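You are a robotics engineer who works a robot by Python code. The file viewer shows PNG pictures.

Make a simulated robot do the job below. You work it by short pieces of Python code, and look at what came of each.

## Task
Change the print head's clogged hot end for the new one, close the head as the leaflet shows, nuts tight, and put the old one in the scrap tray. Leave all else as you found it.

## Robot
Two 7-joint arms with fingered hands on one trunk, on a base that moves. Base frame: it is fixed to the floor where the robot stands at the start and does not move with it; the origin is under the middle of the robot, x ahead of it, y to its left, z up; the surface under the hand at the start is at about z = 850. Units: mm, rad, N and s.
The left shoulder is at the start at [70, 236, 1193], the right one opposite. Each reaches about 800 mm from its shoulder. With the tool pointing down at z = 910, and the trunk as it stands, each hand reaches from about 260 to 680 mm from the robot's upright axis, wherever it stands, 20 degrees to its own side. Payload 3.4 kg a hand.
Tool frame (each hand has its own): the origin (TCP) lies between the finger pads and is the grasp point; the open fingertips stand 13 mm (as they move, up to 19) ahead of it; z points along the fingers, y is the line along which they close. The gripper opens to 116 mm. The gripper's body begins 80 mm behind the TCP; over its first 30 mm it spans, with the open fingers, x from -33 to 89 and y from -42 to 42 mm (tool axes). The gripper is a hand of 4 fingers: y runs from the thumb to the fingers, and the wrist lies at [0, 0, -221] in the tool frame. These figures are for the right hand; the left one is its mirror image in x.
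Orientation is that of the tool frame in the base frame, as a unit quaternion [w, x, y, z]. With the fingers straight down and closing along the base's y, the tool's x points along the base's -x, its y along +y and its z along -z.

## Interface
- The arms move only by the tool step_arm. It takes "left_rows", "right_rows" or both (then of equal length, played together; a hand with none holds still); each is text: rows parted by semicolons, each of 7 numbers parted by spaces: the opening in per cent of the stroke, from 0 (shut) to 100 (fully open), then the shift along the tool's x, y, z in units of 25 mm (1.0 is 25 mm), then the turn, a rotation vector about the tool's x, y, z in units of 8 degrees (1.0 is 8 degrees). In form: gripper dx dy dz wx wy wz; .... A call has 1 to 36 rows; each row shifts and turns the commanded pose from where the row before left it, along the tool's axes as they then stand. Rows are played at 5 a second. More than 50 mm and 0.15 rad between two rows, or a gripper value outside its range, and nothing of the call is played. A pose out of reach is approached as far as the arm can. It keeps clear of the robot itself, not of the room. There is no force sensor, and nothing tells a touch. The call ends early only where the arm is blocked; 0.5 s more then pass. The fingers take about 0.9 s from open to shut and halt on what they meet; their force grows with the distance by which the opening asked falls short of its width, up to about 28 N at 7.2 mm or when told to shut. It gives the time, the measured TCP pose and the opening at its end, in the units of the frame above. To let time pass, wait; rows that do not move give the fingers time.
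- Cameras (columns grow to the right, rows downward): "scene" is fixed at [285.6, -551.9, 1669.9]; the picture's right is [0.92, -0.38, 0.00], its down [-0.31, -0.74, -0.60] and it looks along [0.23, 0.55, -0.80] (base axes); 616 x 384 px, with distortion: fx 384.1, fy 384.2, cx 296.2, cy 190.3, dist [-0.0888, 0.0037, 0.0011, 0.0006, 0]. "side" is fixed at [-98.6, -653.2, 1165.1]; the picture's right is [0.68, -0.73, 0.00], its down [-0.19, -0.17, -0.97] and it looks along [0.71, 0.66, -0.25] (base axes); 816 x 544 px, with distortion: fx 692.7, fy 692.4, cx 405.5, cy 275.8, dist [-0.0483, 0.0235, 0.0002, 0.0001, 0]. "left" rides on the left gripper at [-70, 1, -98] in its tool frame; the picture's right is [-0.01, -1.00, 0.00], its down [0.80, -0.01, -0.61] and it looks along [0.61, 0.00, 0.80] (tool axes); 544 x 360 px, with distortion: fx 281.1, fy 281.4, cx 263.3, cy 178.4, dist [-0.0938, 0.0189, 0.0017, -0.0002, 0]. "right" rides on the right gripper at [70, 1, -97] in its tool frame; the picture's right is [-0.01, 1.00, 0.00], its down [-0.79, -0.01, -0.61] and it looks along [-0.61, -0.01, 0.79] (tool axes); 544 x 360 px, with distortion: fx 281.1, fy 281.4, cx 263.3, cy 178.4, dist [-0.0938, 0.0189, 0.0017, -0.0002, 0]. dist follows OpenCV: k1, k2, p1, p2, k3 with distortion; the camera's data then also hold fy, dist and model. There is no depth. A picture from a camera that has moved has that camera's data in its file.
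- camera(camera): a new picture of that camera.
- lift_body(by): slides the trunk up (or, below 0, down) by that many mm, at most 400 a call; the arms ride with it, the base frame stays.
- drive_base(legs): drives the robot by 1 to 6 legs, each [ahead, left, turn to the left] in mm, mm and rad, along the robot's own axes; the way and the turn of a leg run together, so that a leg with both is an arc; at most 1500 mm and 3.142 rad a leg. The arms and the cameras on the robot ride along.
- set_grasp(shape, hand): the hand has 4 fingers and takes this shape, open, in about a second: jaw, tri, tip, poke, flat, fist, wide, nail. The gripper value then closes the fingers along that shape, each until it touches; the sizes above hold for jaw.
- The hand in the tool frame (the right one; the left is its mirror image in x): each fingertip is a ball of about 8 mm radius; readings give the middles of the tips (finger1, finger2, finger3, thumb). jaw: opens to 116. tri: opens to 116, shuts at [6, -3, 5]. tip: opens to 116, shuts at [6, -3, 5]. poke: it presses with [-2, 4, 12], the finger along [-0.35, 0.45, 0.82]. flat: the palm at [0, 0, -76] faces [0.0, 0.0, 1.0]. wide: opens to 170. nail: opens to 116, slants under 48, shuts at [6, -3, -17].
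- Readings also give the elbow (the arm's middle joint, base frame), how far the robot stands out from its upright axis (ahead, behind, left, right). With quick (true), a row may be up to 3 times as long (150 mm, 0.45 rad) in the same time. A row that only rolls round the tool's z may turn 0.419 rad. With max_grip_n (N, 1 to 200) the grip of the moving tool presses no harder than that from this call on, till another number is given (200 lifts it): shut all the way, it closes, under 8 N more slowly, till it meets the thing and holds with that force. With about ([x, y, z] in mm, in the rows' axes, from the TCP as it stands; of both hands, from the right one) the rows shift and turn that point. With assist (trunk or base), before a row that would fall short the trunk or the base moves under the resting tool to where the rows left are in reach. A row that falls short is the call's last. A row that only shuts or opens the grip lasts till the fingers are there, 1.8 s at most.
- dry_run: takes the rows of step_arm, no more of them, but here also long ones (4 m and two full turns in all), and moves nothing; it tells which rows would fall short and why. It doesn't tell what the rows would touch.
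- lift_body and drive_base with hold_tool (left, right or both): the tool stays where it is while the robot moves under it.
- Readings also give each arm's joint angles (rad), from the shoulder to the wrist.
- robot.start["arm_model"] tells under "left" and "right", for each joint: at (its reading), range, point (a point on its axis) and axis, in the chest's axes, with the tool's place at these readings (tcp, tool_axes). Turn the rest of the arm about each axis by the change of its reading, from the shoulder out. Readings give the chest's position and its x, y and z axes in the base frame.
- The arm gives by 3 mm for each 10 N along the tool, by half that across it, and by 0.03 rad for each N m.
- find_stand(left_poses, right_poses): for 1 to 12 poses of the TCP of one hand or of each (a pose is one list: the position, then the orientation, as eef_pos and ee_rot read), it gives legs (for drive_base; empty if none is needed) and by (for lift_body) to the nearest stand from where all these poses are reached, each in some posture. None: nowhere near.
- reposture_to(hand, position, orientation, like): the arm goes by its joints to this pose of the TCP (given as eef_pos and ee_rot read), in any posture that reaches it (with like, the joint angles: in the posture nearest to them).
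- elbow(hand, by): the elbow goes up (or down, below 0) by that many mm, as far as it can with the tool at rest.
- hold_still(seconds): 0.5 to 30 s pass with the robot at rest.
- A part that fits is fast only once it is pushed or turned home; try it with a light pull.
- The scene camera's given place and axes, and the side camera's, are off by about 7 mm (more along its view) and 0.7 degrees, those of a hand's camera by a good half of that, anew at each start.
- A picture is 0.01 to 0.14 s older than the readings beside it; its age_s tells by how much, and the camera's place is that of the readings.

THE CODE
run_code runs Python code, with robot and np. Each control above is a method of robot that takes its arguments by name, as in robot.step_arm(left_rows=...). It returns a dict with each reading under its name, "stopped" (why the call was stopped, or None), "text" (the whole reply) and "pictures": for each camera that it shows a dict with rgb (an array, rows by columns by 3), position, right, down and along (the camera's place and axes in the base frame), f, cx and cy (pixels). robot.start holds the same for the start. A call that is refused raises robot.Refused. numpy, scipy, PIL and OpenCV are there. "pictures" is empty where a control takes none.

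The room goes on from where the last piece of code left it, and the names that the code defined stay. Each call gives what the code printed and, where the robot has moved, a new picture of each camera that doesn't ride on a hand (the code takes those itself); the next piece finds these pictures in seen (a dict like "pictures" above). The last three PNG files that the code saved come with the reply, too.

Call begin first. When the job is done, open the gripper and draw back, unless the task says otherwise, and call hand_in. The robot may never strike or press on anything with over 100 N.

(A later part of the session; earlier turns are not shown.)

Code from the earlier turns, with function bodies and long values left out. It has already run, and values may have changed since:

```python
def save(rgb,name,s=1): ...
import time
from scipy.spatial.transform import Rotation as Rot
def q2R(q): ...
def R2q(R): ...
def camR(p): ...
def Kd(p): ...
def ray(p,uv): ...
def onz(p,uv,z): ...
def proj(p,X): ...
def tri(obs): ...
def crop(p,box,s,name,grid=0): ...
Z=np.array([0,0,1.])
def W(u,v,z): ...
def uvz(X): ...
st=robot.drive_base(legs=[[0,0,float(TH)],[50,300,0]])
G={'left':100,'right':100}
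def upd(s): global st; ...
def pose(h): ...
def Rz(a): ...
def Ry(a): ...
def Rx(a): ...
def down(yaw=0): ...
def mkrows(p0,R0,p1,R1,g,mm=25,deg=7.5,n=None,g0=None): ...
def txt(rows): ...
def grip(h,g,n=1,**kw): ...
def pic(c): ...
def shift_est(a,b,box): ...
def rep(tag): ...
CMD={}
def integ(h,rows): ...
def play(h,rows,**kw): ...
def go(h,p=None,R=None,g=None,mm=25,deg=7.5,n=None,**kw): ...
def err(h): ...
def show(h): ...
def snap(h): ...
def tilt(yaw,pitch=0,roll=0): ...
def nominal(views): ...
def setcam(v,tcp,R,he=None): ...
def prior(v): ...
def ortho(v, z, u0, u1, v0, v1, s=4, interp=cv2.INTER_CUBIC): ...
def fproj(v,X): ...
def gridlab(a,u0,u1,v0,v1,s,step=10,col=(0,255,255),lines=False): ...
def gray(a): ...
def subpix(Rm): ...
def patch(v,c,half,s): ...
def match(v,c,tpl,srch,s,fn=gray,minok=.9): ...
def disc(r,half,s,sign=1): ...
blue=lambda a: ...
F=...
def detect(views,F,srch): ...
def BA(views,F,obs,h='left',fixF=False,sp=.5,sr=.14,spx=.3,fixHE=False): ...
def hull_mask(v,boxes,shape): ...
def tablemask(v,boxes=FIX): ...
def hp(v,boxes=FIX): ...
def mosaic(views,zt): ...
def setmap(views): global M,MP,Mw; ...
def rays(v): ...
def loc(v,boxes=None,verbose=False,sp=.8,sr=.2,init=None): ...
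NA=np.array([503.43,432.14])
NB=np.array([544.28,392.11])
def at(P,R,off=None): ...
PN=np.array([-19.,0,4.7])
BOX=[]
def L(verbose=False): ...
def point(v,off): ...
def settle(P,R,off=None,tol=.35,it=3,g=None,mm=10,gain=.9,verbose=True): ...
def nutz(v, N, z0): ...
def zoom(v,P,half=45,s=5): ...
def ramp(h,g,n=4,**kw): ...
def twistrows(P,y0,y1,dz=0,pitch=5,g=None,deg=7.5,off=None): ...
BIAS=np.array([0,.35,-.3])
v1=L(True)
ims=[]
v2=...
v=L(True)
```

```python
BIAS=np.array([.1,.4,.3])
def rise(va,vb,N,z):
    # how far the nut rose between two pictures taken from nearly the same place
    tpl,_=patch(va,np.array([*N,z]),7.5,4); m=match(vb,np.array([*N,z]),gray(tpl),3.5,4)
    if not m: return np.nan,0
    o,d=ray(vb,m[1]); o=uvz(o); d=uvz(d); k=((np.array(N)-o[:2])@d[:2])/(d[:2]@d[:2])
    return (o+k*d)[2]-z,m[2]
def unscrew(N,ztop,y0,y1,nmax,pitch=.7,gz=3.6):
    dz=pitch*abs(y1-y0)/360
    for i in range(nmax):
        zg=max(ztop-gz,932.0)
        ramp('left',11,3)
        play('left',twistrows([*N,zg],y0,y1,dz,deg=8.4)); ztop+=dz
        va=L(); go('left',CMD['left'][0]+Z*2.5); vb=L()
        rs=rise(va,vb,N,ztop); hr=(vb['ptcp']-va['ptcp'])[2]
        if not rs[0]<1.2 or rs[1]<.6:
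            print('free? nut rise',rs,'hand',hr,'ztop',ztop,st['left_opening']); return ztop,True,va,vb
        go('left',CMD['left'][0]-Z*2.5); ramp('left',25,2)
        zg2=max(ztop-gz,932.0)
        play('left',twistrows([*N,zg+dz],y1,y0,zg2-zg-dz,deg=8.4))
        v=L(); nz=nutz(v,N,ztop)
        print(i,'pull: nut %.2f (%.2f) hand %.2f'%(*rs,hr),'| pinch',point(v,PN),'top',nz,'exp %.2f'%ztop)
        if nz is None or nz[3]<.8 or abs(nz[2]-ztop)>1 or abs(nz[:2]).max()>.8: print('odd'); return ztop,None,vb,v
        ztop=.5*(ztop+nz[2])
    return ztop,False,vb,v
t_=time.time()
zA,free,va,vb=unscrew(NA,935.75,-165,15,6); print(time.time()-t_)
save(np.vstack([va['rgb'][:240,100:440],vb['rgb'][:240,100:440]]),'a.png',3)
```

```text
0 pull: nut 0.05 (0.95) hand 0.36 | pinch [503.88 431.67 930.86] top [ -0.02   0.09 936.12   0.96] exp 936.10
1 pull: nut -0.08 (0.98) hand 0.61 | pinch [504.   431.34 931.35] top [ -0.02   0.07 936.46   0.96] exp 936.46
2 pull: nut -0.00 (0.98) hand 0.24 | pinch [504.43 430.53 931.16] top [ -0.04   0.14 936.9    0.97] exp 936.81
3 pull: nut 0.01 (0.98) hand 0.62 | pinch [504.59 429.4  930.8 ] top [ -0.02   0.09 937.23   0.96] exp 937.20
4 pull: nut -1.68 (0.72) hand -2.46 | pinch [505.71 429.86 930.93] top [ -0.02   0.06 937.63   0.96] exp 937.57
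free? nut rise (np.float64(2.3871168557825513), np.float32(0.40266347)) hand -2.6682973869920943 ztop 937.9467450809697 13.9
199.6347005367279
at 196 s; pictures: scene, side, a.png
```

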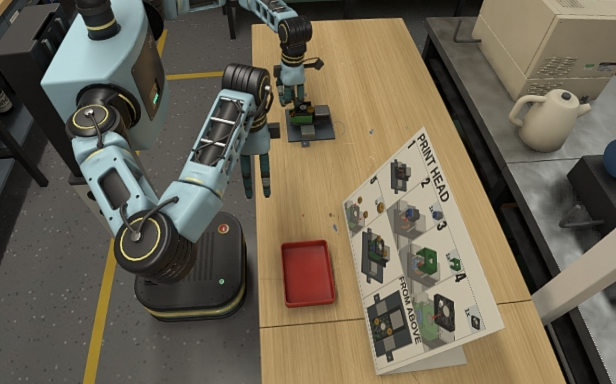

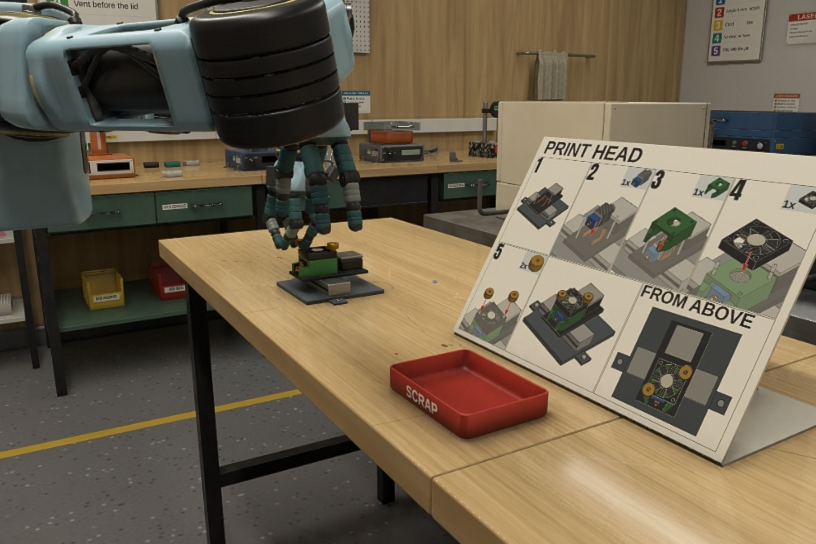

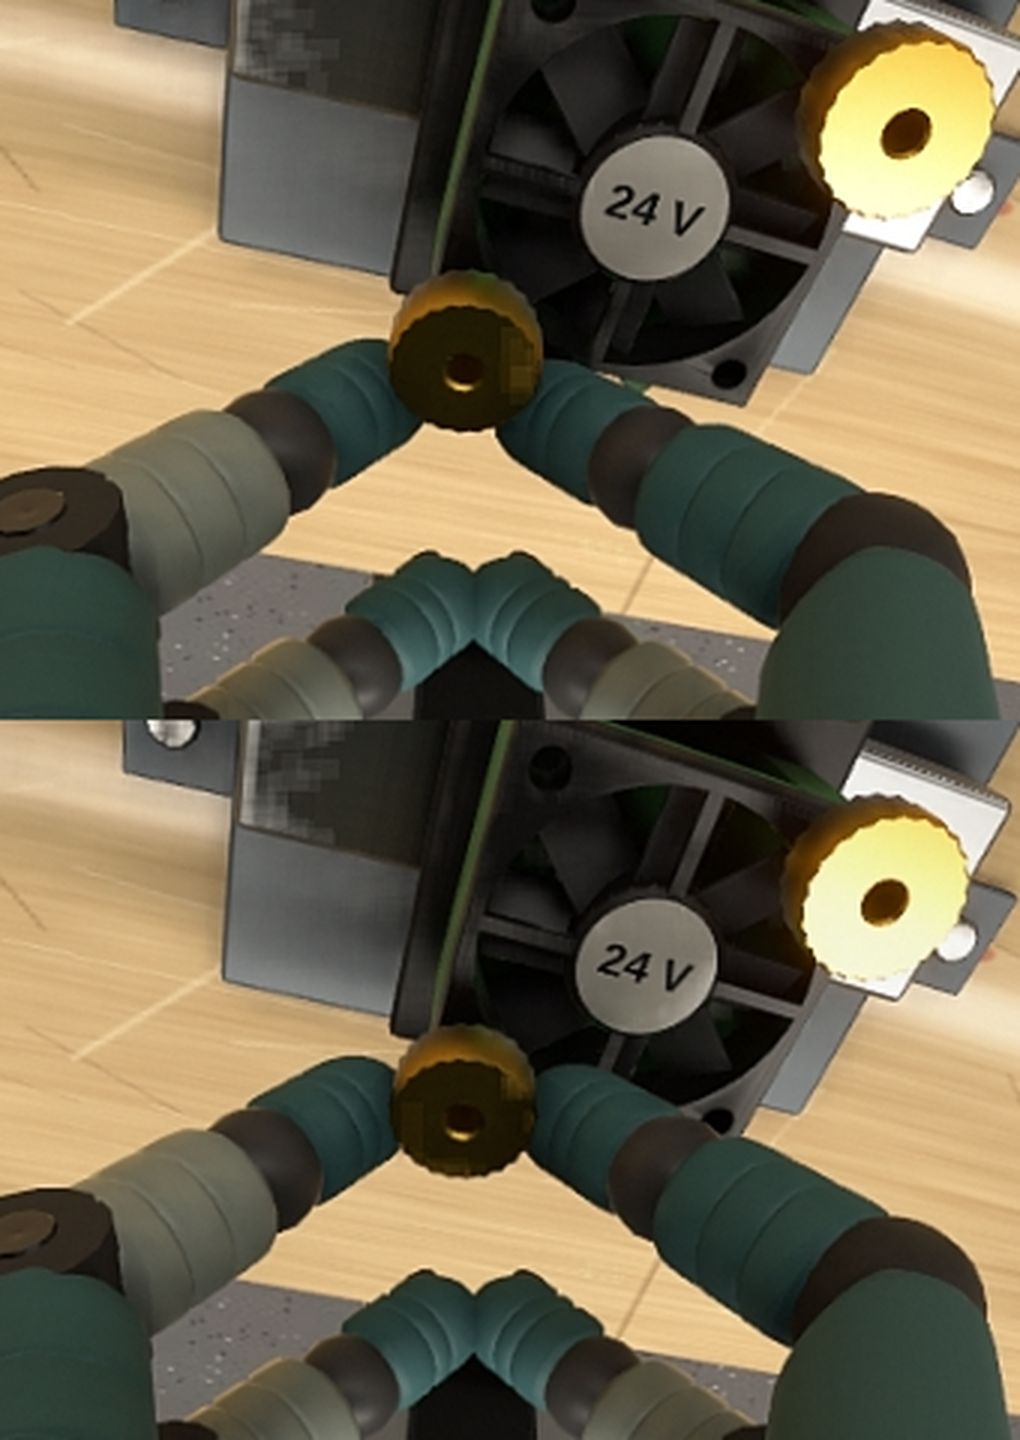

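```python
show('left'); print(st['text'])
for v in (va,vb):
    print('read',uvz(v['tcp']),'cmd',uvz(v['cmd'][0]),'age',v['age_s'])
    loc(v,verbose=True,init=(v['tcp'],v['R'])); print(point(v,PN))
v=loc(snap('left'),verbose=True,init=pose('left')); print(point(v,PN))
print(rise(va,vb,NA,938))
```

```text
left uvz [483.64 426.29 936.4 ] ypr [14.62  5.16  0.1 ] err [-2.01 -1.44 -7.09] [ 0.05  0.18 -0.38] open 13.9 q [ 1.41  0.68 -1.47  1.82  1.53 -1.62  2.95] t 196.4
time_s: 196.4
left_eef_pos: [589.9, 260.1, 936.4]
left_ee_rot: [-0.045, 0.026, 0.999, 0.002]
left_opening: 13.9
left_shape: jaw
left_fingertips: [[-19.3, 16.0, 3.1], [18.6, 6.0, 1.6], [19.1, -6.0, 1.6], [-17.8, -13.1, 2.7]]
left_joint angles: [1.405, 0.679, -1.468, 1.817, 1.534, -1.618, 2.953]
left_elbow: [537.1, 552.6, 1152.9]
right_eef_pos: [409.6, -28.9, 1038.5]
right_ee_rot: [0.001, 0.154, 0.988, 0.002]
right_opening: 116.2
right_shape: jaw
right_fingertips: [[19.6, 66.1, 5.1], [-18.3, 65.9, 5.5], [-18.9, -65.8, 5.5], [18.9, -65.9, 4.2]]
right_joint angles: [1.491, 1.138, -1.215, 2.309, 1.738, -1.798, -0.379]
right_elbow: [202.4, -240.6, 1185.1]
left joints allow a turn about the tool's z of: [5.934, 0.0]
trunk travel left (down, up): [-695.0, 245.0]
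robot x, y, heading: [139.4, 278.2, -0.296]
stands out: [540.0, 263.0, 449.0, 540.0]
chest position: [140.7, 274.7, 1187.6]
chest axes: [[0.9549, -0.297, -0.0009], [0.297, 0.9549, 0.0005], [0.0007, -0.0007, 1.0]]
read [480.12 423.5  935.7 ] cmd [485.65 427.74 940.99] age 0.124
loc [477.31 424.82 934.91] -cmd [-8.34 -2.92 -6.08] [ 0.35  0.43 -1.06] -read [-2.81  1.32 -0.79] cc 0.75 n 12489 sd [0.06 0.09 0.05]
[495.24 429.32 928.47]
read [483.64 426.29 936.4 ] cmd [485.65 427.74 943.49] age 0.112
loc [482.8  425.66 936.36] -cmd [-2.85 -2.07 -7.13] [ 0.28  0.17 -0.49] -read [-0.84 -0.63 -0.04] cc 0.78 n 12408 sd [0.06 0.08 0.05]
[500.71 430.33 929.99]
loc [482.79 425.66 936.36] -cmd [-2.86 -2.07 -7.13] [ 0.28  0.17 -0.48] -read [-0.85 -0.63 -0.04] cc 0.78 n 11910 sd [0.06 0.08 0.06]
[500.7  430.33 929.99]
(np.float64(-0.20615260478894015), np.float32(0.6506747))
at 196 s; pictures: none, as the robot has not moved
```

```python
def L(verbose=False):
    v=snap('left')
    init=prior(v) if np.linalg.norm(v['tcp']-v['cmd'][0])<2.2 else (v['tcp'],v['R'])
    return loc(v,boxes=BOX,verbose=verbose,init=init,sp=1.)
ramp('left',28,3); show('left'); v=L(True); print(point(v,PN))
play('left',[[28,0,0,-.24,0,0,0]]); show('left'); v=L(True); print(point(v,PN)); print(st['text'][-600:])
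save(v['rgb'],'a.png',2)
```

```text
left uvz [486.59 426.91 938.2 ] ypr [14.96  4.81 -0.11] err [ 0.94 -0.82 -5.29] [-0.06 -0.21 -0.03] open 31.6 q [ 1.41  0.68 -1.47  1.82  1.53 -1.62  2.96] t 198.2
loc [484.56 426.25 937.44] -cmd [-1.09 -1.48 -6.05] [ 0.21 -0.3  -0.07] -read [-2.03 -0.66 -0.76] cc 0.77 n 11912 sd [0.06 0.08 0.06]
[502.48 431.05 931.21]
left uvz [487.46 425.51 941.8 ] ypr [14.96  4.93  0.  ] err [ 1.3  -2.36 -7.66] [ 0.02 -0.06 -0.03] open 32.5 q [ 1.41  0.68 -1.46  1.81  1.54 -1.63  2.96] t 200.1
loc [486.04 425.58 941.53] -cmd [-0.11 -2.29 -7.93] [ 0.31 -0.18 -0.08] -read [-1.41  0.07 -0.27] cc 0.77 n 12239 sd [0.06 0.09 0.06]
[503.96 430.38 935.28]
rot: [0.001, 0.154, 0.988, 0.002]
right_opening: 116.2
right_shape: jaw
right_fingertips: [[19.6, 66.1, 5.1], [-18.3, 65.9, 5.5], [-18.9, -65.8, 5.5], [18.9, -65.9, 4.2]]
right_joint angles: [1.492, 1.14, -1.213, 2.314, 1.74, -1.798, -0.375]
right_elbow: [195.3, -236.9, 1189.4]
left joints allow a turn about the tool's z of: [5.934, 0.0]
trunk travel left (down, up): [-695.0, 245.0]
robot x, y, heading: [139.2, 278.3, -0.296]
stands out: [543.0, 263.0, 449.0, 540.0]
chest position: [141.7, 274.7, 1186.9]
chest axes: [[0.9549, -0.2969, -0.0025], [0.2969, 0.9549, 0.0004], [0.0023, -0.0011, 1.0]]
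at 200 s; pictures: scene, side, a.png
```

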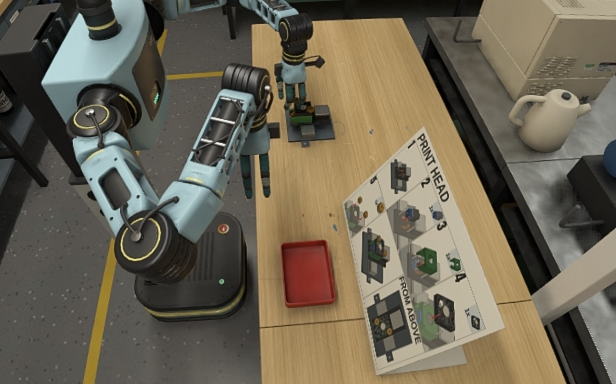

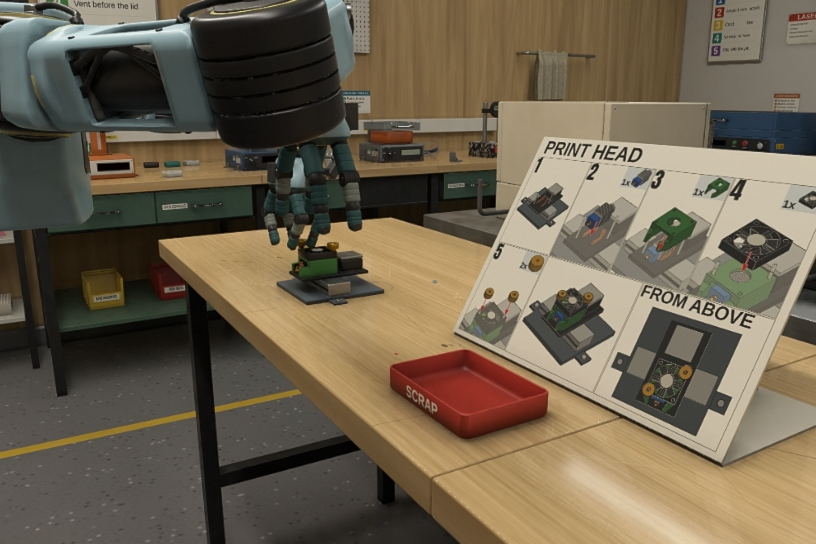

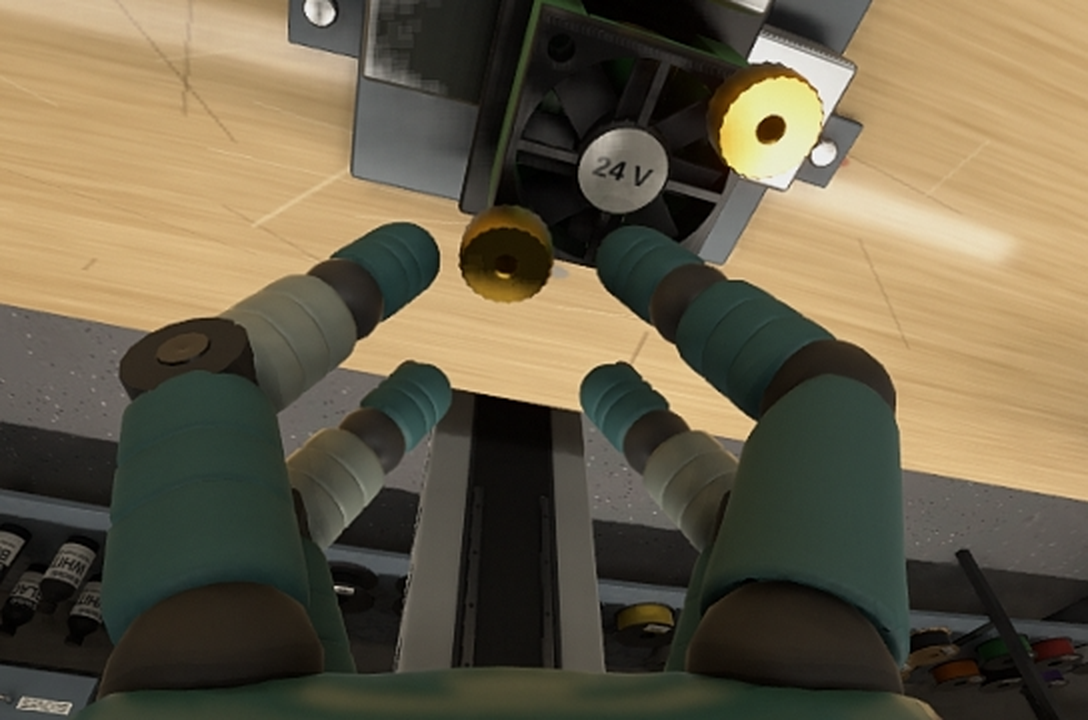

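```python
def sync(v=None):
    v=v or L(); R=CMD['left'][1]
    if np.degrees(Rot.from_matrix(v['pR']@R.T).magnitude())>.7: R=v['pR']; print('orientation re-synced')
    CMD['left']=(v['ptcp'].copy(),R); return v
BIAS=np.zeros(3)
def settle(P,R,off=None,tol=.4,it=3,g=None,mm=10,gain=.9,verbose=True,first=True):
    off=PN if off is None else off
    if first: go('left',at(P,R,off),R,g=g,mm=mm)
    for k in range(it+1):
        v=L(); e=np.array(P)-point(v,off)
        if abs(e).max()<tol or k==it: break
        if abs(e).max()>6: raise RuntimeError('settle: far off %s'%e)
        go('left',CMD['left'][0]+gain*W(*e),R)
    CMD['left']=(at(np.array(P)-e*.5,R,off),CMD['left'][1])
    if verbose: print('settled',point(v,off),'e',e,'k',k,'cc %.2f'%v['cc'],'rot',uvz(Rot.from_matrix(v['pR']@R.T).as_rotvec(degrees=True)))
    return v
def unscrew(N,ztop,y0,y1,nmax,pitch=.72,gz=5.0,g=12.5):
    dz=pitch*abs(y1-y0)/360
    for i in range(nmax):
        zg=max(ztop-gz,932.0)
        v=settle([*N,zg],tilt(y0,5),tol=.6,it=2,verbose=False); nz=nutz(v,N,ztop); pp=point(v,PN)
        if nz is None or nz[3]<.75 or abs(nz[2]-ztop)>1 or abs(nz[:2]).max()>.8: print('odd',nz); return ztop,None,v,v
        ztop=.5*(ztop+nz[2])
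        ramp('left',g,3)
        play('left',twistrows([*N,zg],y0,y1,dz,deg=8.4)); ztop+=dz
        va=L(); go('left',CMD['left'][0]+Z*2.0); vb=L()
        rs=rise(va,vb,N,ztop); hr=(vb['ptcp']-va['ptcp'])[2]
        print(i,'start',pp-[*N,zg],'top %.2f'%nz[2],'| end',point(va,PN)-[*N,zg+dz],st['left_opening'],'pull: nut %.2f (%.2f) hand %.2f'%(*rs,hr))
        if not rs[0]<.9 or rs[1]<.6 or hr>1.5:
            print('free?'); return ztop,True,va,vb
        ramp('left',25,2); v=sync()
        zg2=max(ztop-gz,932.0)
        play('left',twistrows([*N,zg2+.7],y1,y0,-.7,deg=8.4))
    return ztop,False,va,vb
sync(); grip('left',25)
play('left',twistrows([*NA,934],15,-165,-1,deg=8.4))
zA,free,va,vb=unscrew(NA,937.95,-165,5,4)
save(np.vstack([va['rgb'][:240,100:440],vb['rgb'][:240,100:440]]),'a.png',3)
```

```text
0 start [-0.51  0.04  0.09] top 938.07 | end [-0.18  0.67 -0.07] 17.7 pull: nut 1.16 (0.55) hand 0.96
free?
at 214 s; pictures: scene, side, a.png
```

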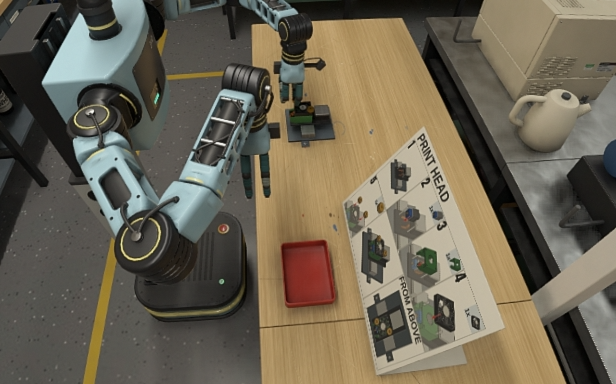

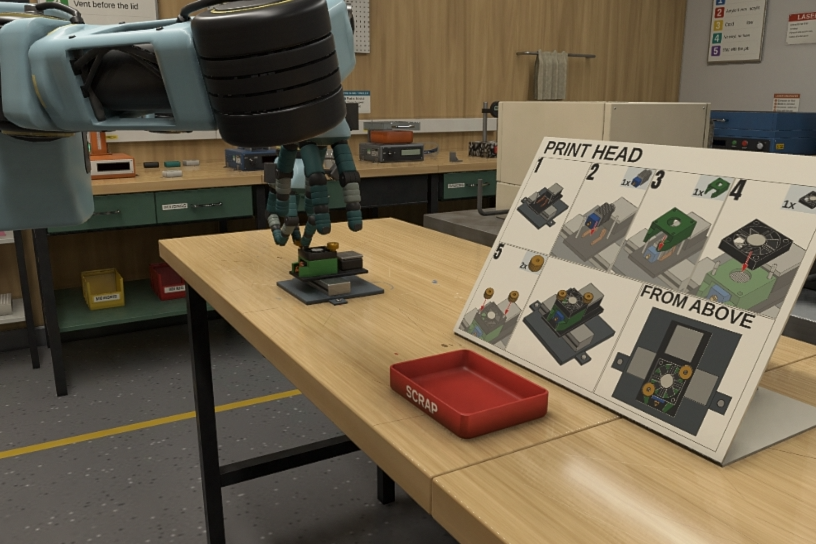

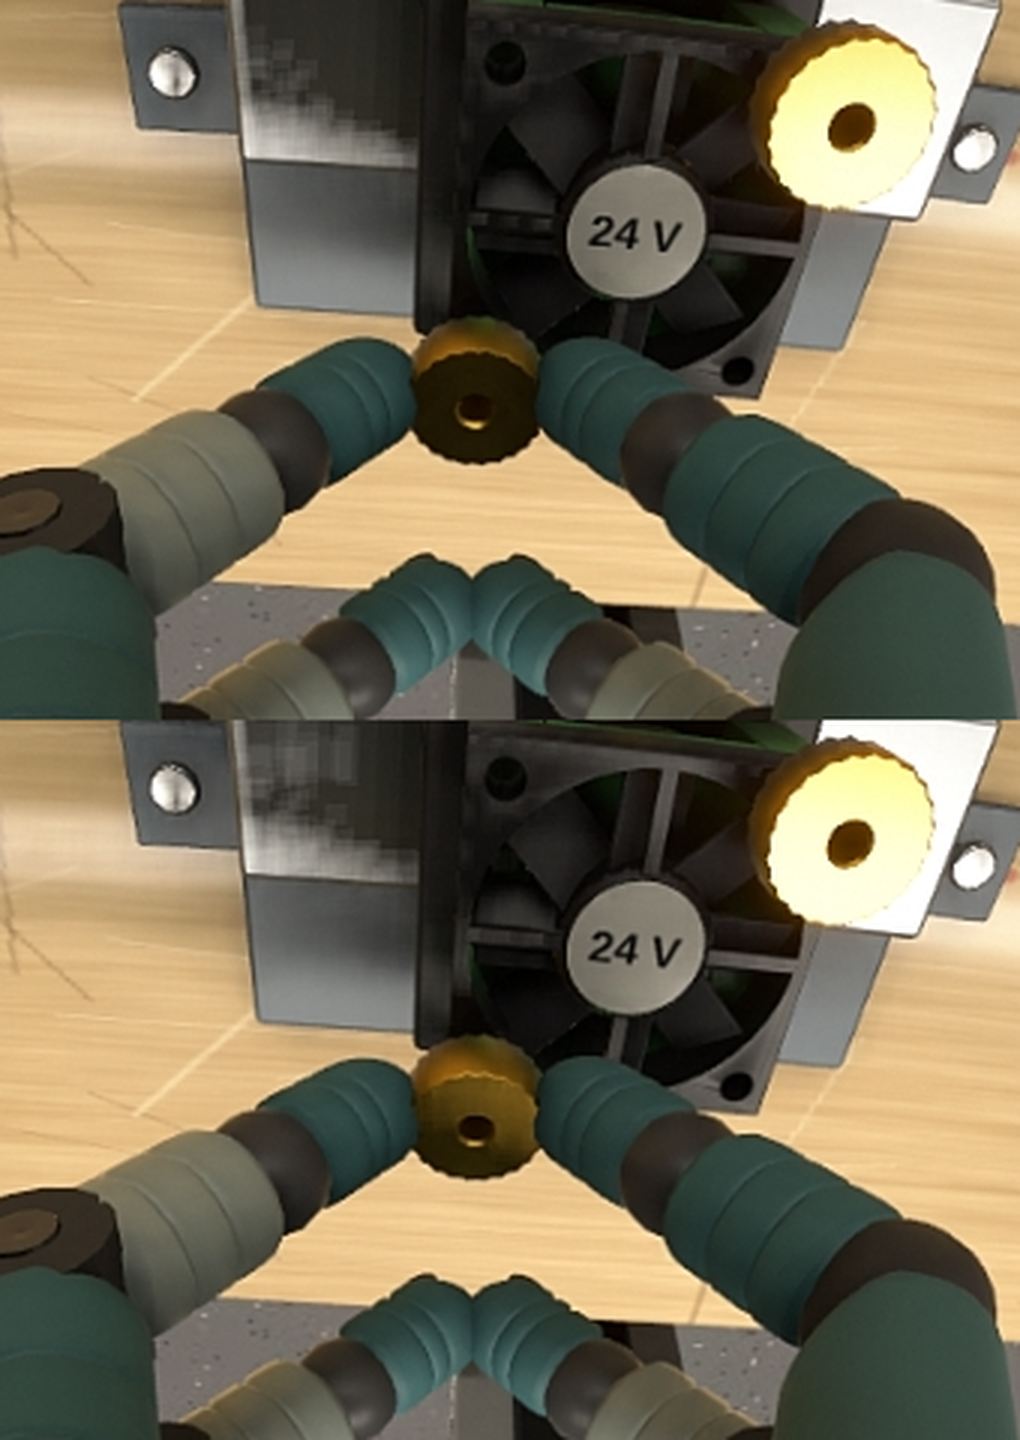

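```python
print(zA)
vs=[vb]
for k in range(2):
    go('left',CMD['left'][0]+Z*1.8); v=L(True); print(point(v,PN),st['left_opening'],st['left_fingertips']); vs.append(v)
save(np.vstack([v['rgb'][40:200,160:400] for v in vs]),'a.png',3)
```

```text
938.3509286083928
loc [482.19 431.13 943.  ] -cmd [-2.8   0.61 -0.44] [ 0.19 -0.14 -0.2 ] -read [-1.01  0.47 -0.9 ] cc 0.78 n 12180 sd [0.07 0.09 0.06]
[500.65 432.7  936.71] 17.7 [[-18.8, 15.1, 4.0], [18.4, 5.5, 0.7], [19.2, -5.6, -0.2], [-19.1, -14.7, 3.5]]
loc [482.75 430.73 944.44] -cmd [-2.23  0.21 -0.79] [ 0.14 -0.12 -0.24] -read [-0.28  0.86  1.24] cc 0.78 n 12226 sd [0.07 0.09 0.06]
[501.22 432.29 938.15] 16.3 [[-19.0, 15.9, 3.5], [19.4, 7.3, 1.3], [18.5, -7.4, 1.2], [-18.9, -14.9, 3.6]]
at 216 s; pictures: scene, side, a.png
```

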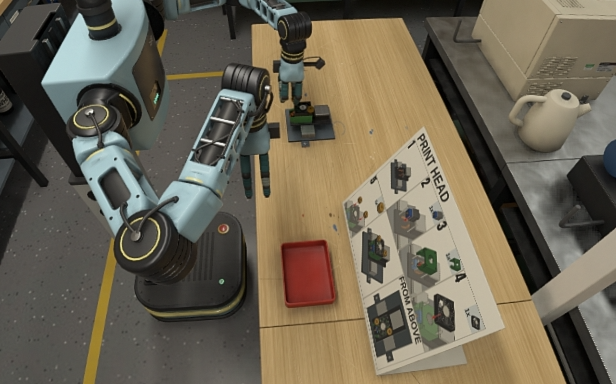

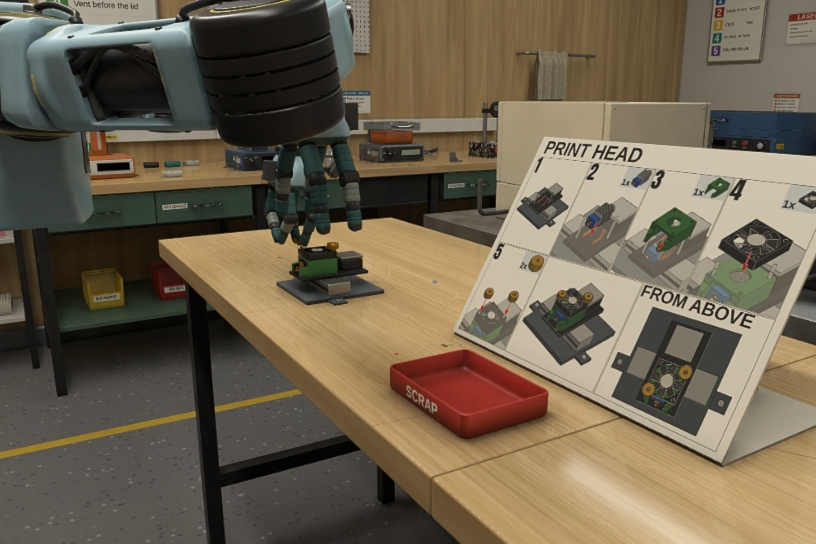

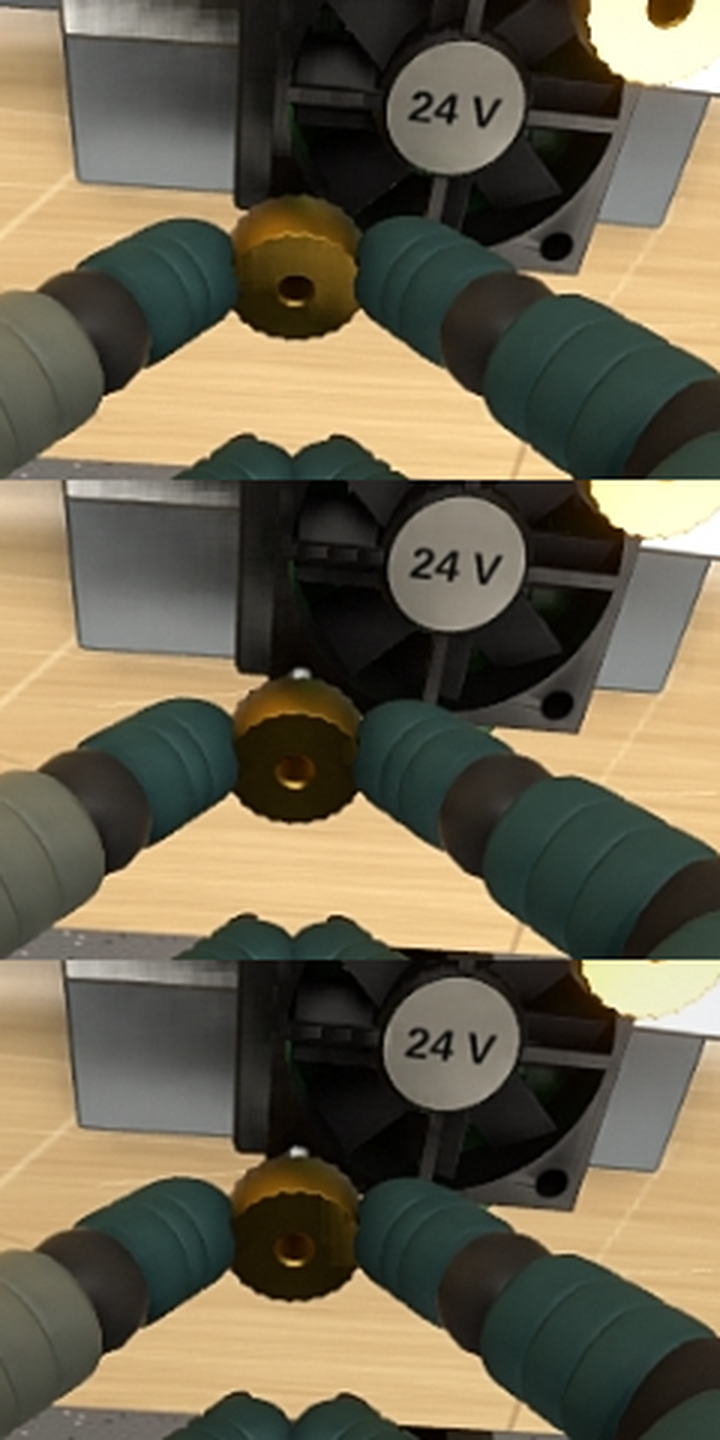

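```python
sync()
go('left',CMD['left'][0]+Z*25,mm=8)
vA1=L(True)
PA=np.array([470.,570.])
R=tilt(-165,5)
go('left',at([*PA,960],R),R,mm=15); v=L(True)
v=settle([*PA,872],R,mm=15)
def holepos(v,P,srch=5):
    m=match(v,np.array(P,float),F['A'][1],srch,4); return m
print(holepos(v,[*PA,877]))
save(np.vstack([vA1['rgb'],v['rgb']]),'a.png',2)
```

```text
loc [483.1  430.96 968.16] -cmd [ 0.34  0.22 -1.28] [ 0.17 -0.13 -0.25] -read [-0.36  0.11 -0.04] cc 0.77 n 12568 sd [0.1  0.09 0.07]
loc [490.74 576.59 966.97] -cmd [2.87 1.8  0.63] [-0.22  0.49  0.17] -read [-0.07  0.94  0.47] cc 0.73 n 13535 sd [0.04 0.06 0.09]
settled [470.05 569.32 871.78] e [-0.05  0.68  0.22] k 3 cc 0.62 rot [-0.29  0.21  0.18]
(array([469.52, 569.2 , 877.  ]), array([256.75, 134.62]), np.float32(0.9411066))
at 227 s; pictures: scene, side, a.png
```

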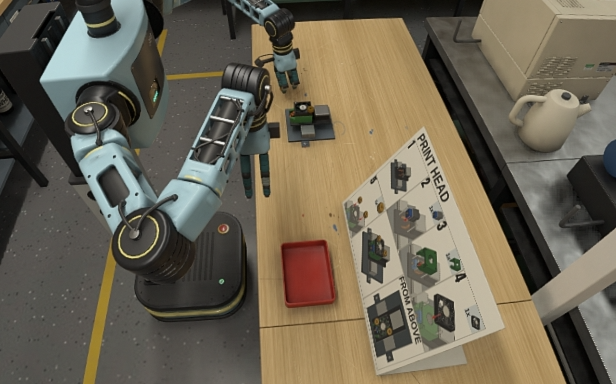

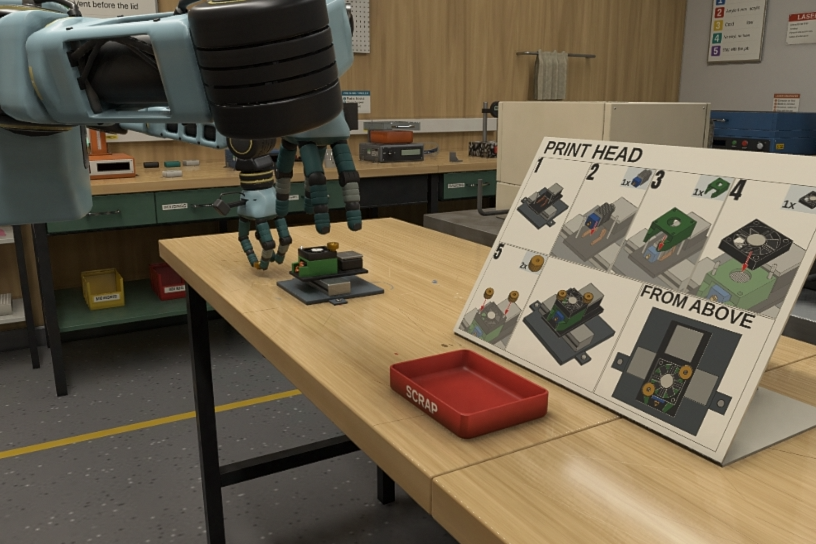

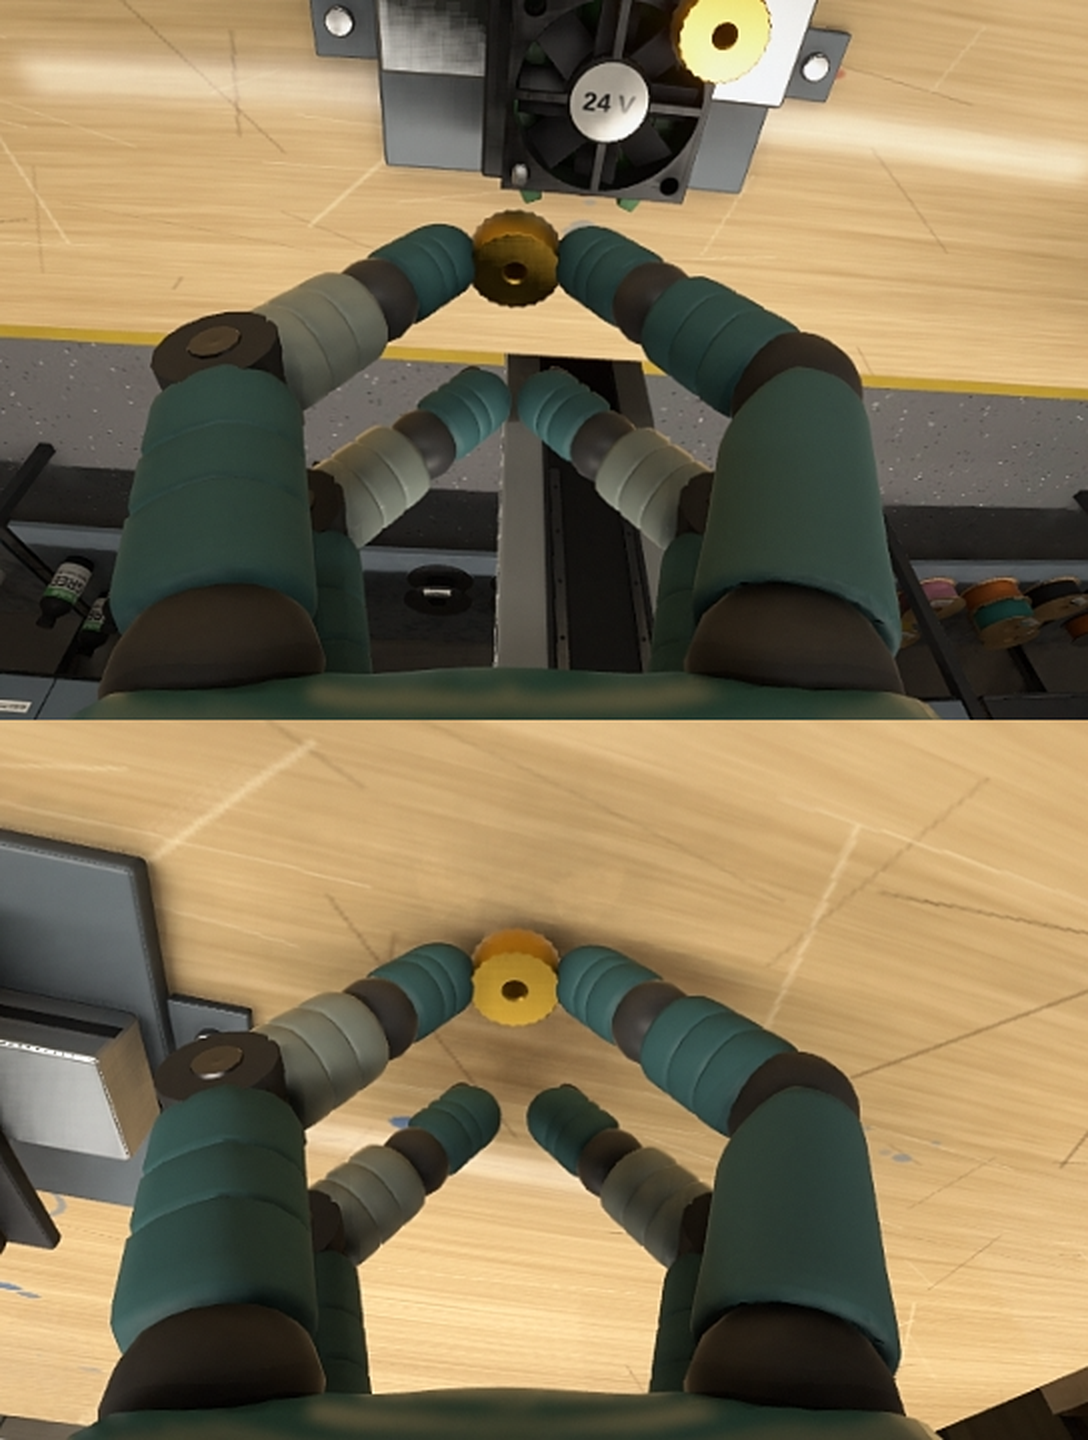

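```python
print(st['left_opening'],st['left_fingertips'])
go('left',at([*PA,858.4],R),R,mm=4); v=L(True); print(point(v,PN),st['left_opening'],st['left_fingertips'])
ramp('left',26,4); v1=L(True)
sync(v1); go('left',CMD['left'][0]+Z*40,mm=10); v2=L(True)
m1=holepos(v1,[*PA,863.2]);m2=holepos(v2,[*PA,863.2]); print(m1,m2)
save(np.vstack([x['rgb'][40:200,160:400] for x in (v,v1,v2)]),'a.png',3)
```

```text
15.6 [[-19.0, 15.7, 4.9], [19.1, 11.2, 2.9], [19.2, -11.9, 2.4], [-19.7, -15.4, 5.0]]
loc [487.57 574.71 865.61] -cmd [-0.33 -0.08  0.87] [-0.31  0.2   0.17] -read [-0.27  1.26  0.21] cc 0.64 n 22163 sd [0.03 0.04 0.05]
[469.67 569.83 859.36] 15.7 [[-19.0, 15.7, 4.9], [19.1, 11.2, 2.9], [19.2, -11.9, 2.4], [-19.7, -15.4, 5.0]]
loc [487.49 574.94 865.06] -cmd [-0.41  0.15  0.31] [-0.3   0.23  0.19] -read [-0.3   1.3   0.16] cc 0.63 n 23136 sd [0.03 0.04 0.05]
loc [487.86 575.42 906.62] -cmd [0.37 0.47 1.56] [-0.26  0.22  0.2 ] -read [0.17 1.17 1.02] cc 0.81 n 19162 sd [0.03 0.05 0.06]
(array([470.03, 569.87, 863.2 ]), array([256.03, 135.35]), np.float32(0.9220232)) (array([470.2 , 569.61, 863.2 ]), array([256.48,  91.18]), np.float32(0.89113986))
at 232 s; pictures: scene, side, a.png
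```

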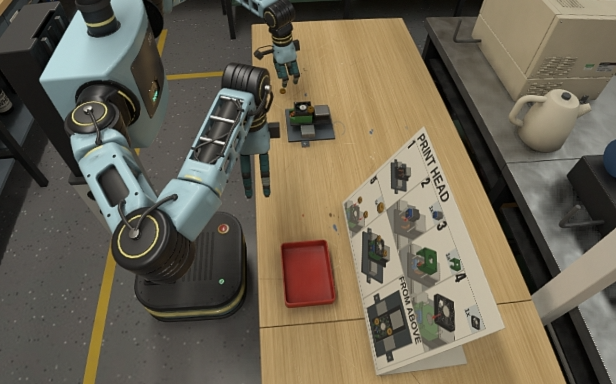

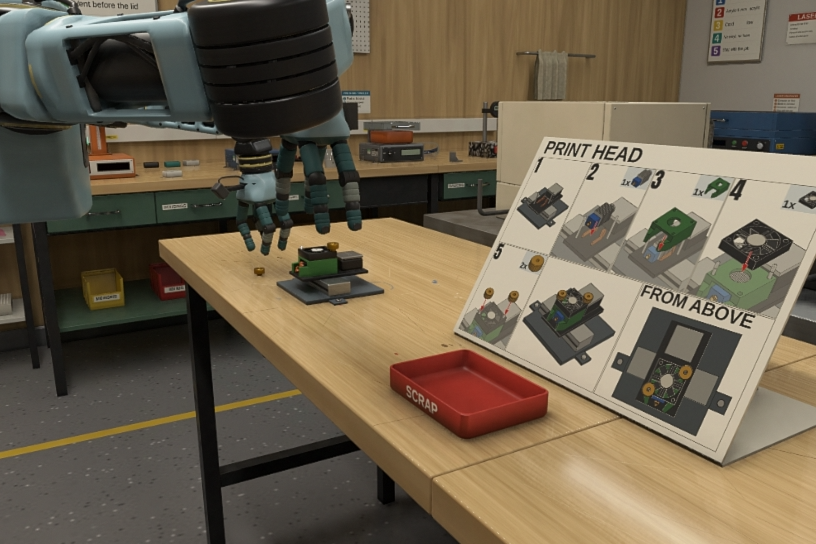

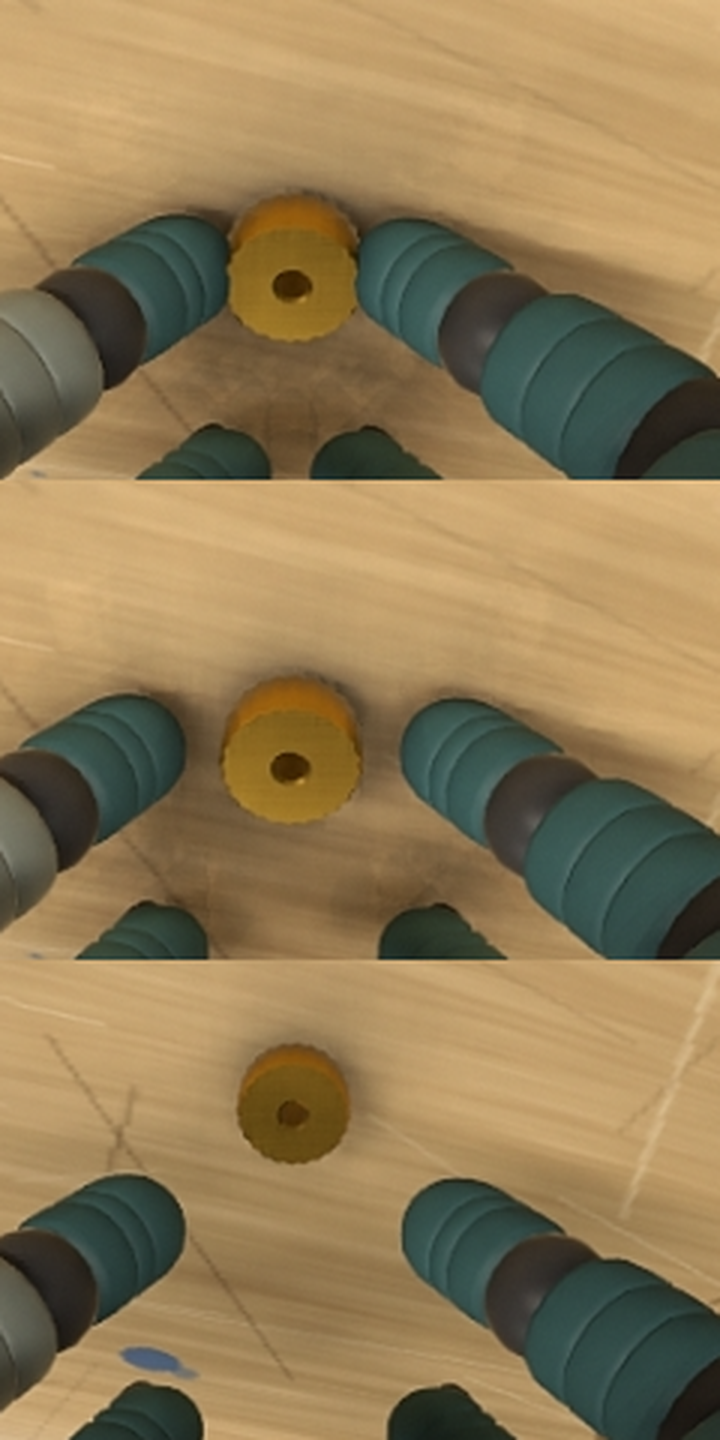

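```python
PA=np.array([470.1,569.7]); BOX=[(458,482,558,582,850,865)]
R=tilt(-165,5)
go('left',at([*PA,965],R),R,mm=20)
R=tilt(-260,5)
go('left',at([*NB,965],R),R,mm=20,g=26); v=sync(); 
v=settle([*NB,945],R); print(nutz(v,NB,935))
v=settle([*NB,932],R,mm=5); print(nutz(v,NB,935))
save(v['rgb'],'b.png',2)
zB,free,va,vb=unscrew(NB,935.2,-260,-60,1,g=10.5)
save(np.vstack([va['rgb'][:240,100:440],vb['rgb'][:240,100:440]]),'a.png',3)
```

```text
settled [544.1  390.96 945.88] e [ 0.18  1.15 -0.88] k 3 cc 0.86 rot [ 0.15  0.28 -0.2 ]
[  0.14   0.02 934.8    0.84]
settled [544.39 392.2  931.89] e [-0.11 -0.09  0.11] k 1 cc 0.89 rot [ 0.15  0.26 -0.2 ]
[  0.21   0.03 934.66   0.8 ]
0 start [-0.39 -0.06 -0.58] top 934.87 | end [-0.1   1.63 -0.07] 17.8 pull: nut 0.04 (0.86) hand 1.51
free?
at 248 s; pictures: scene, side, b.png, a.png
```

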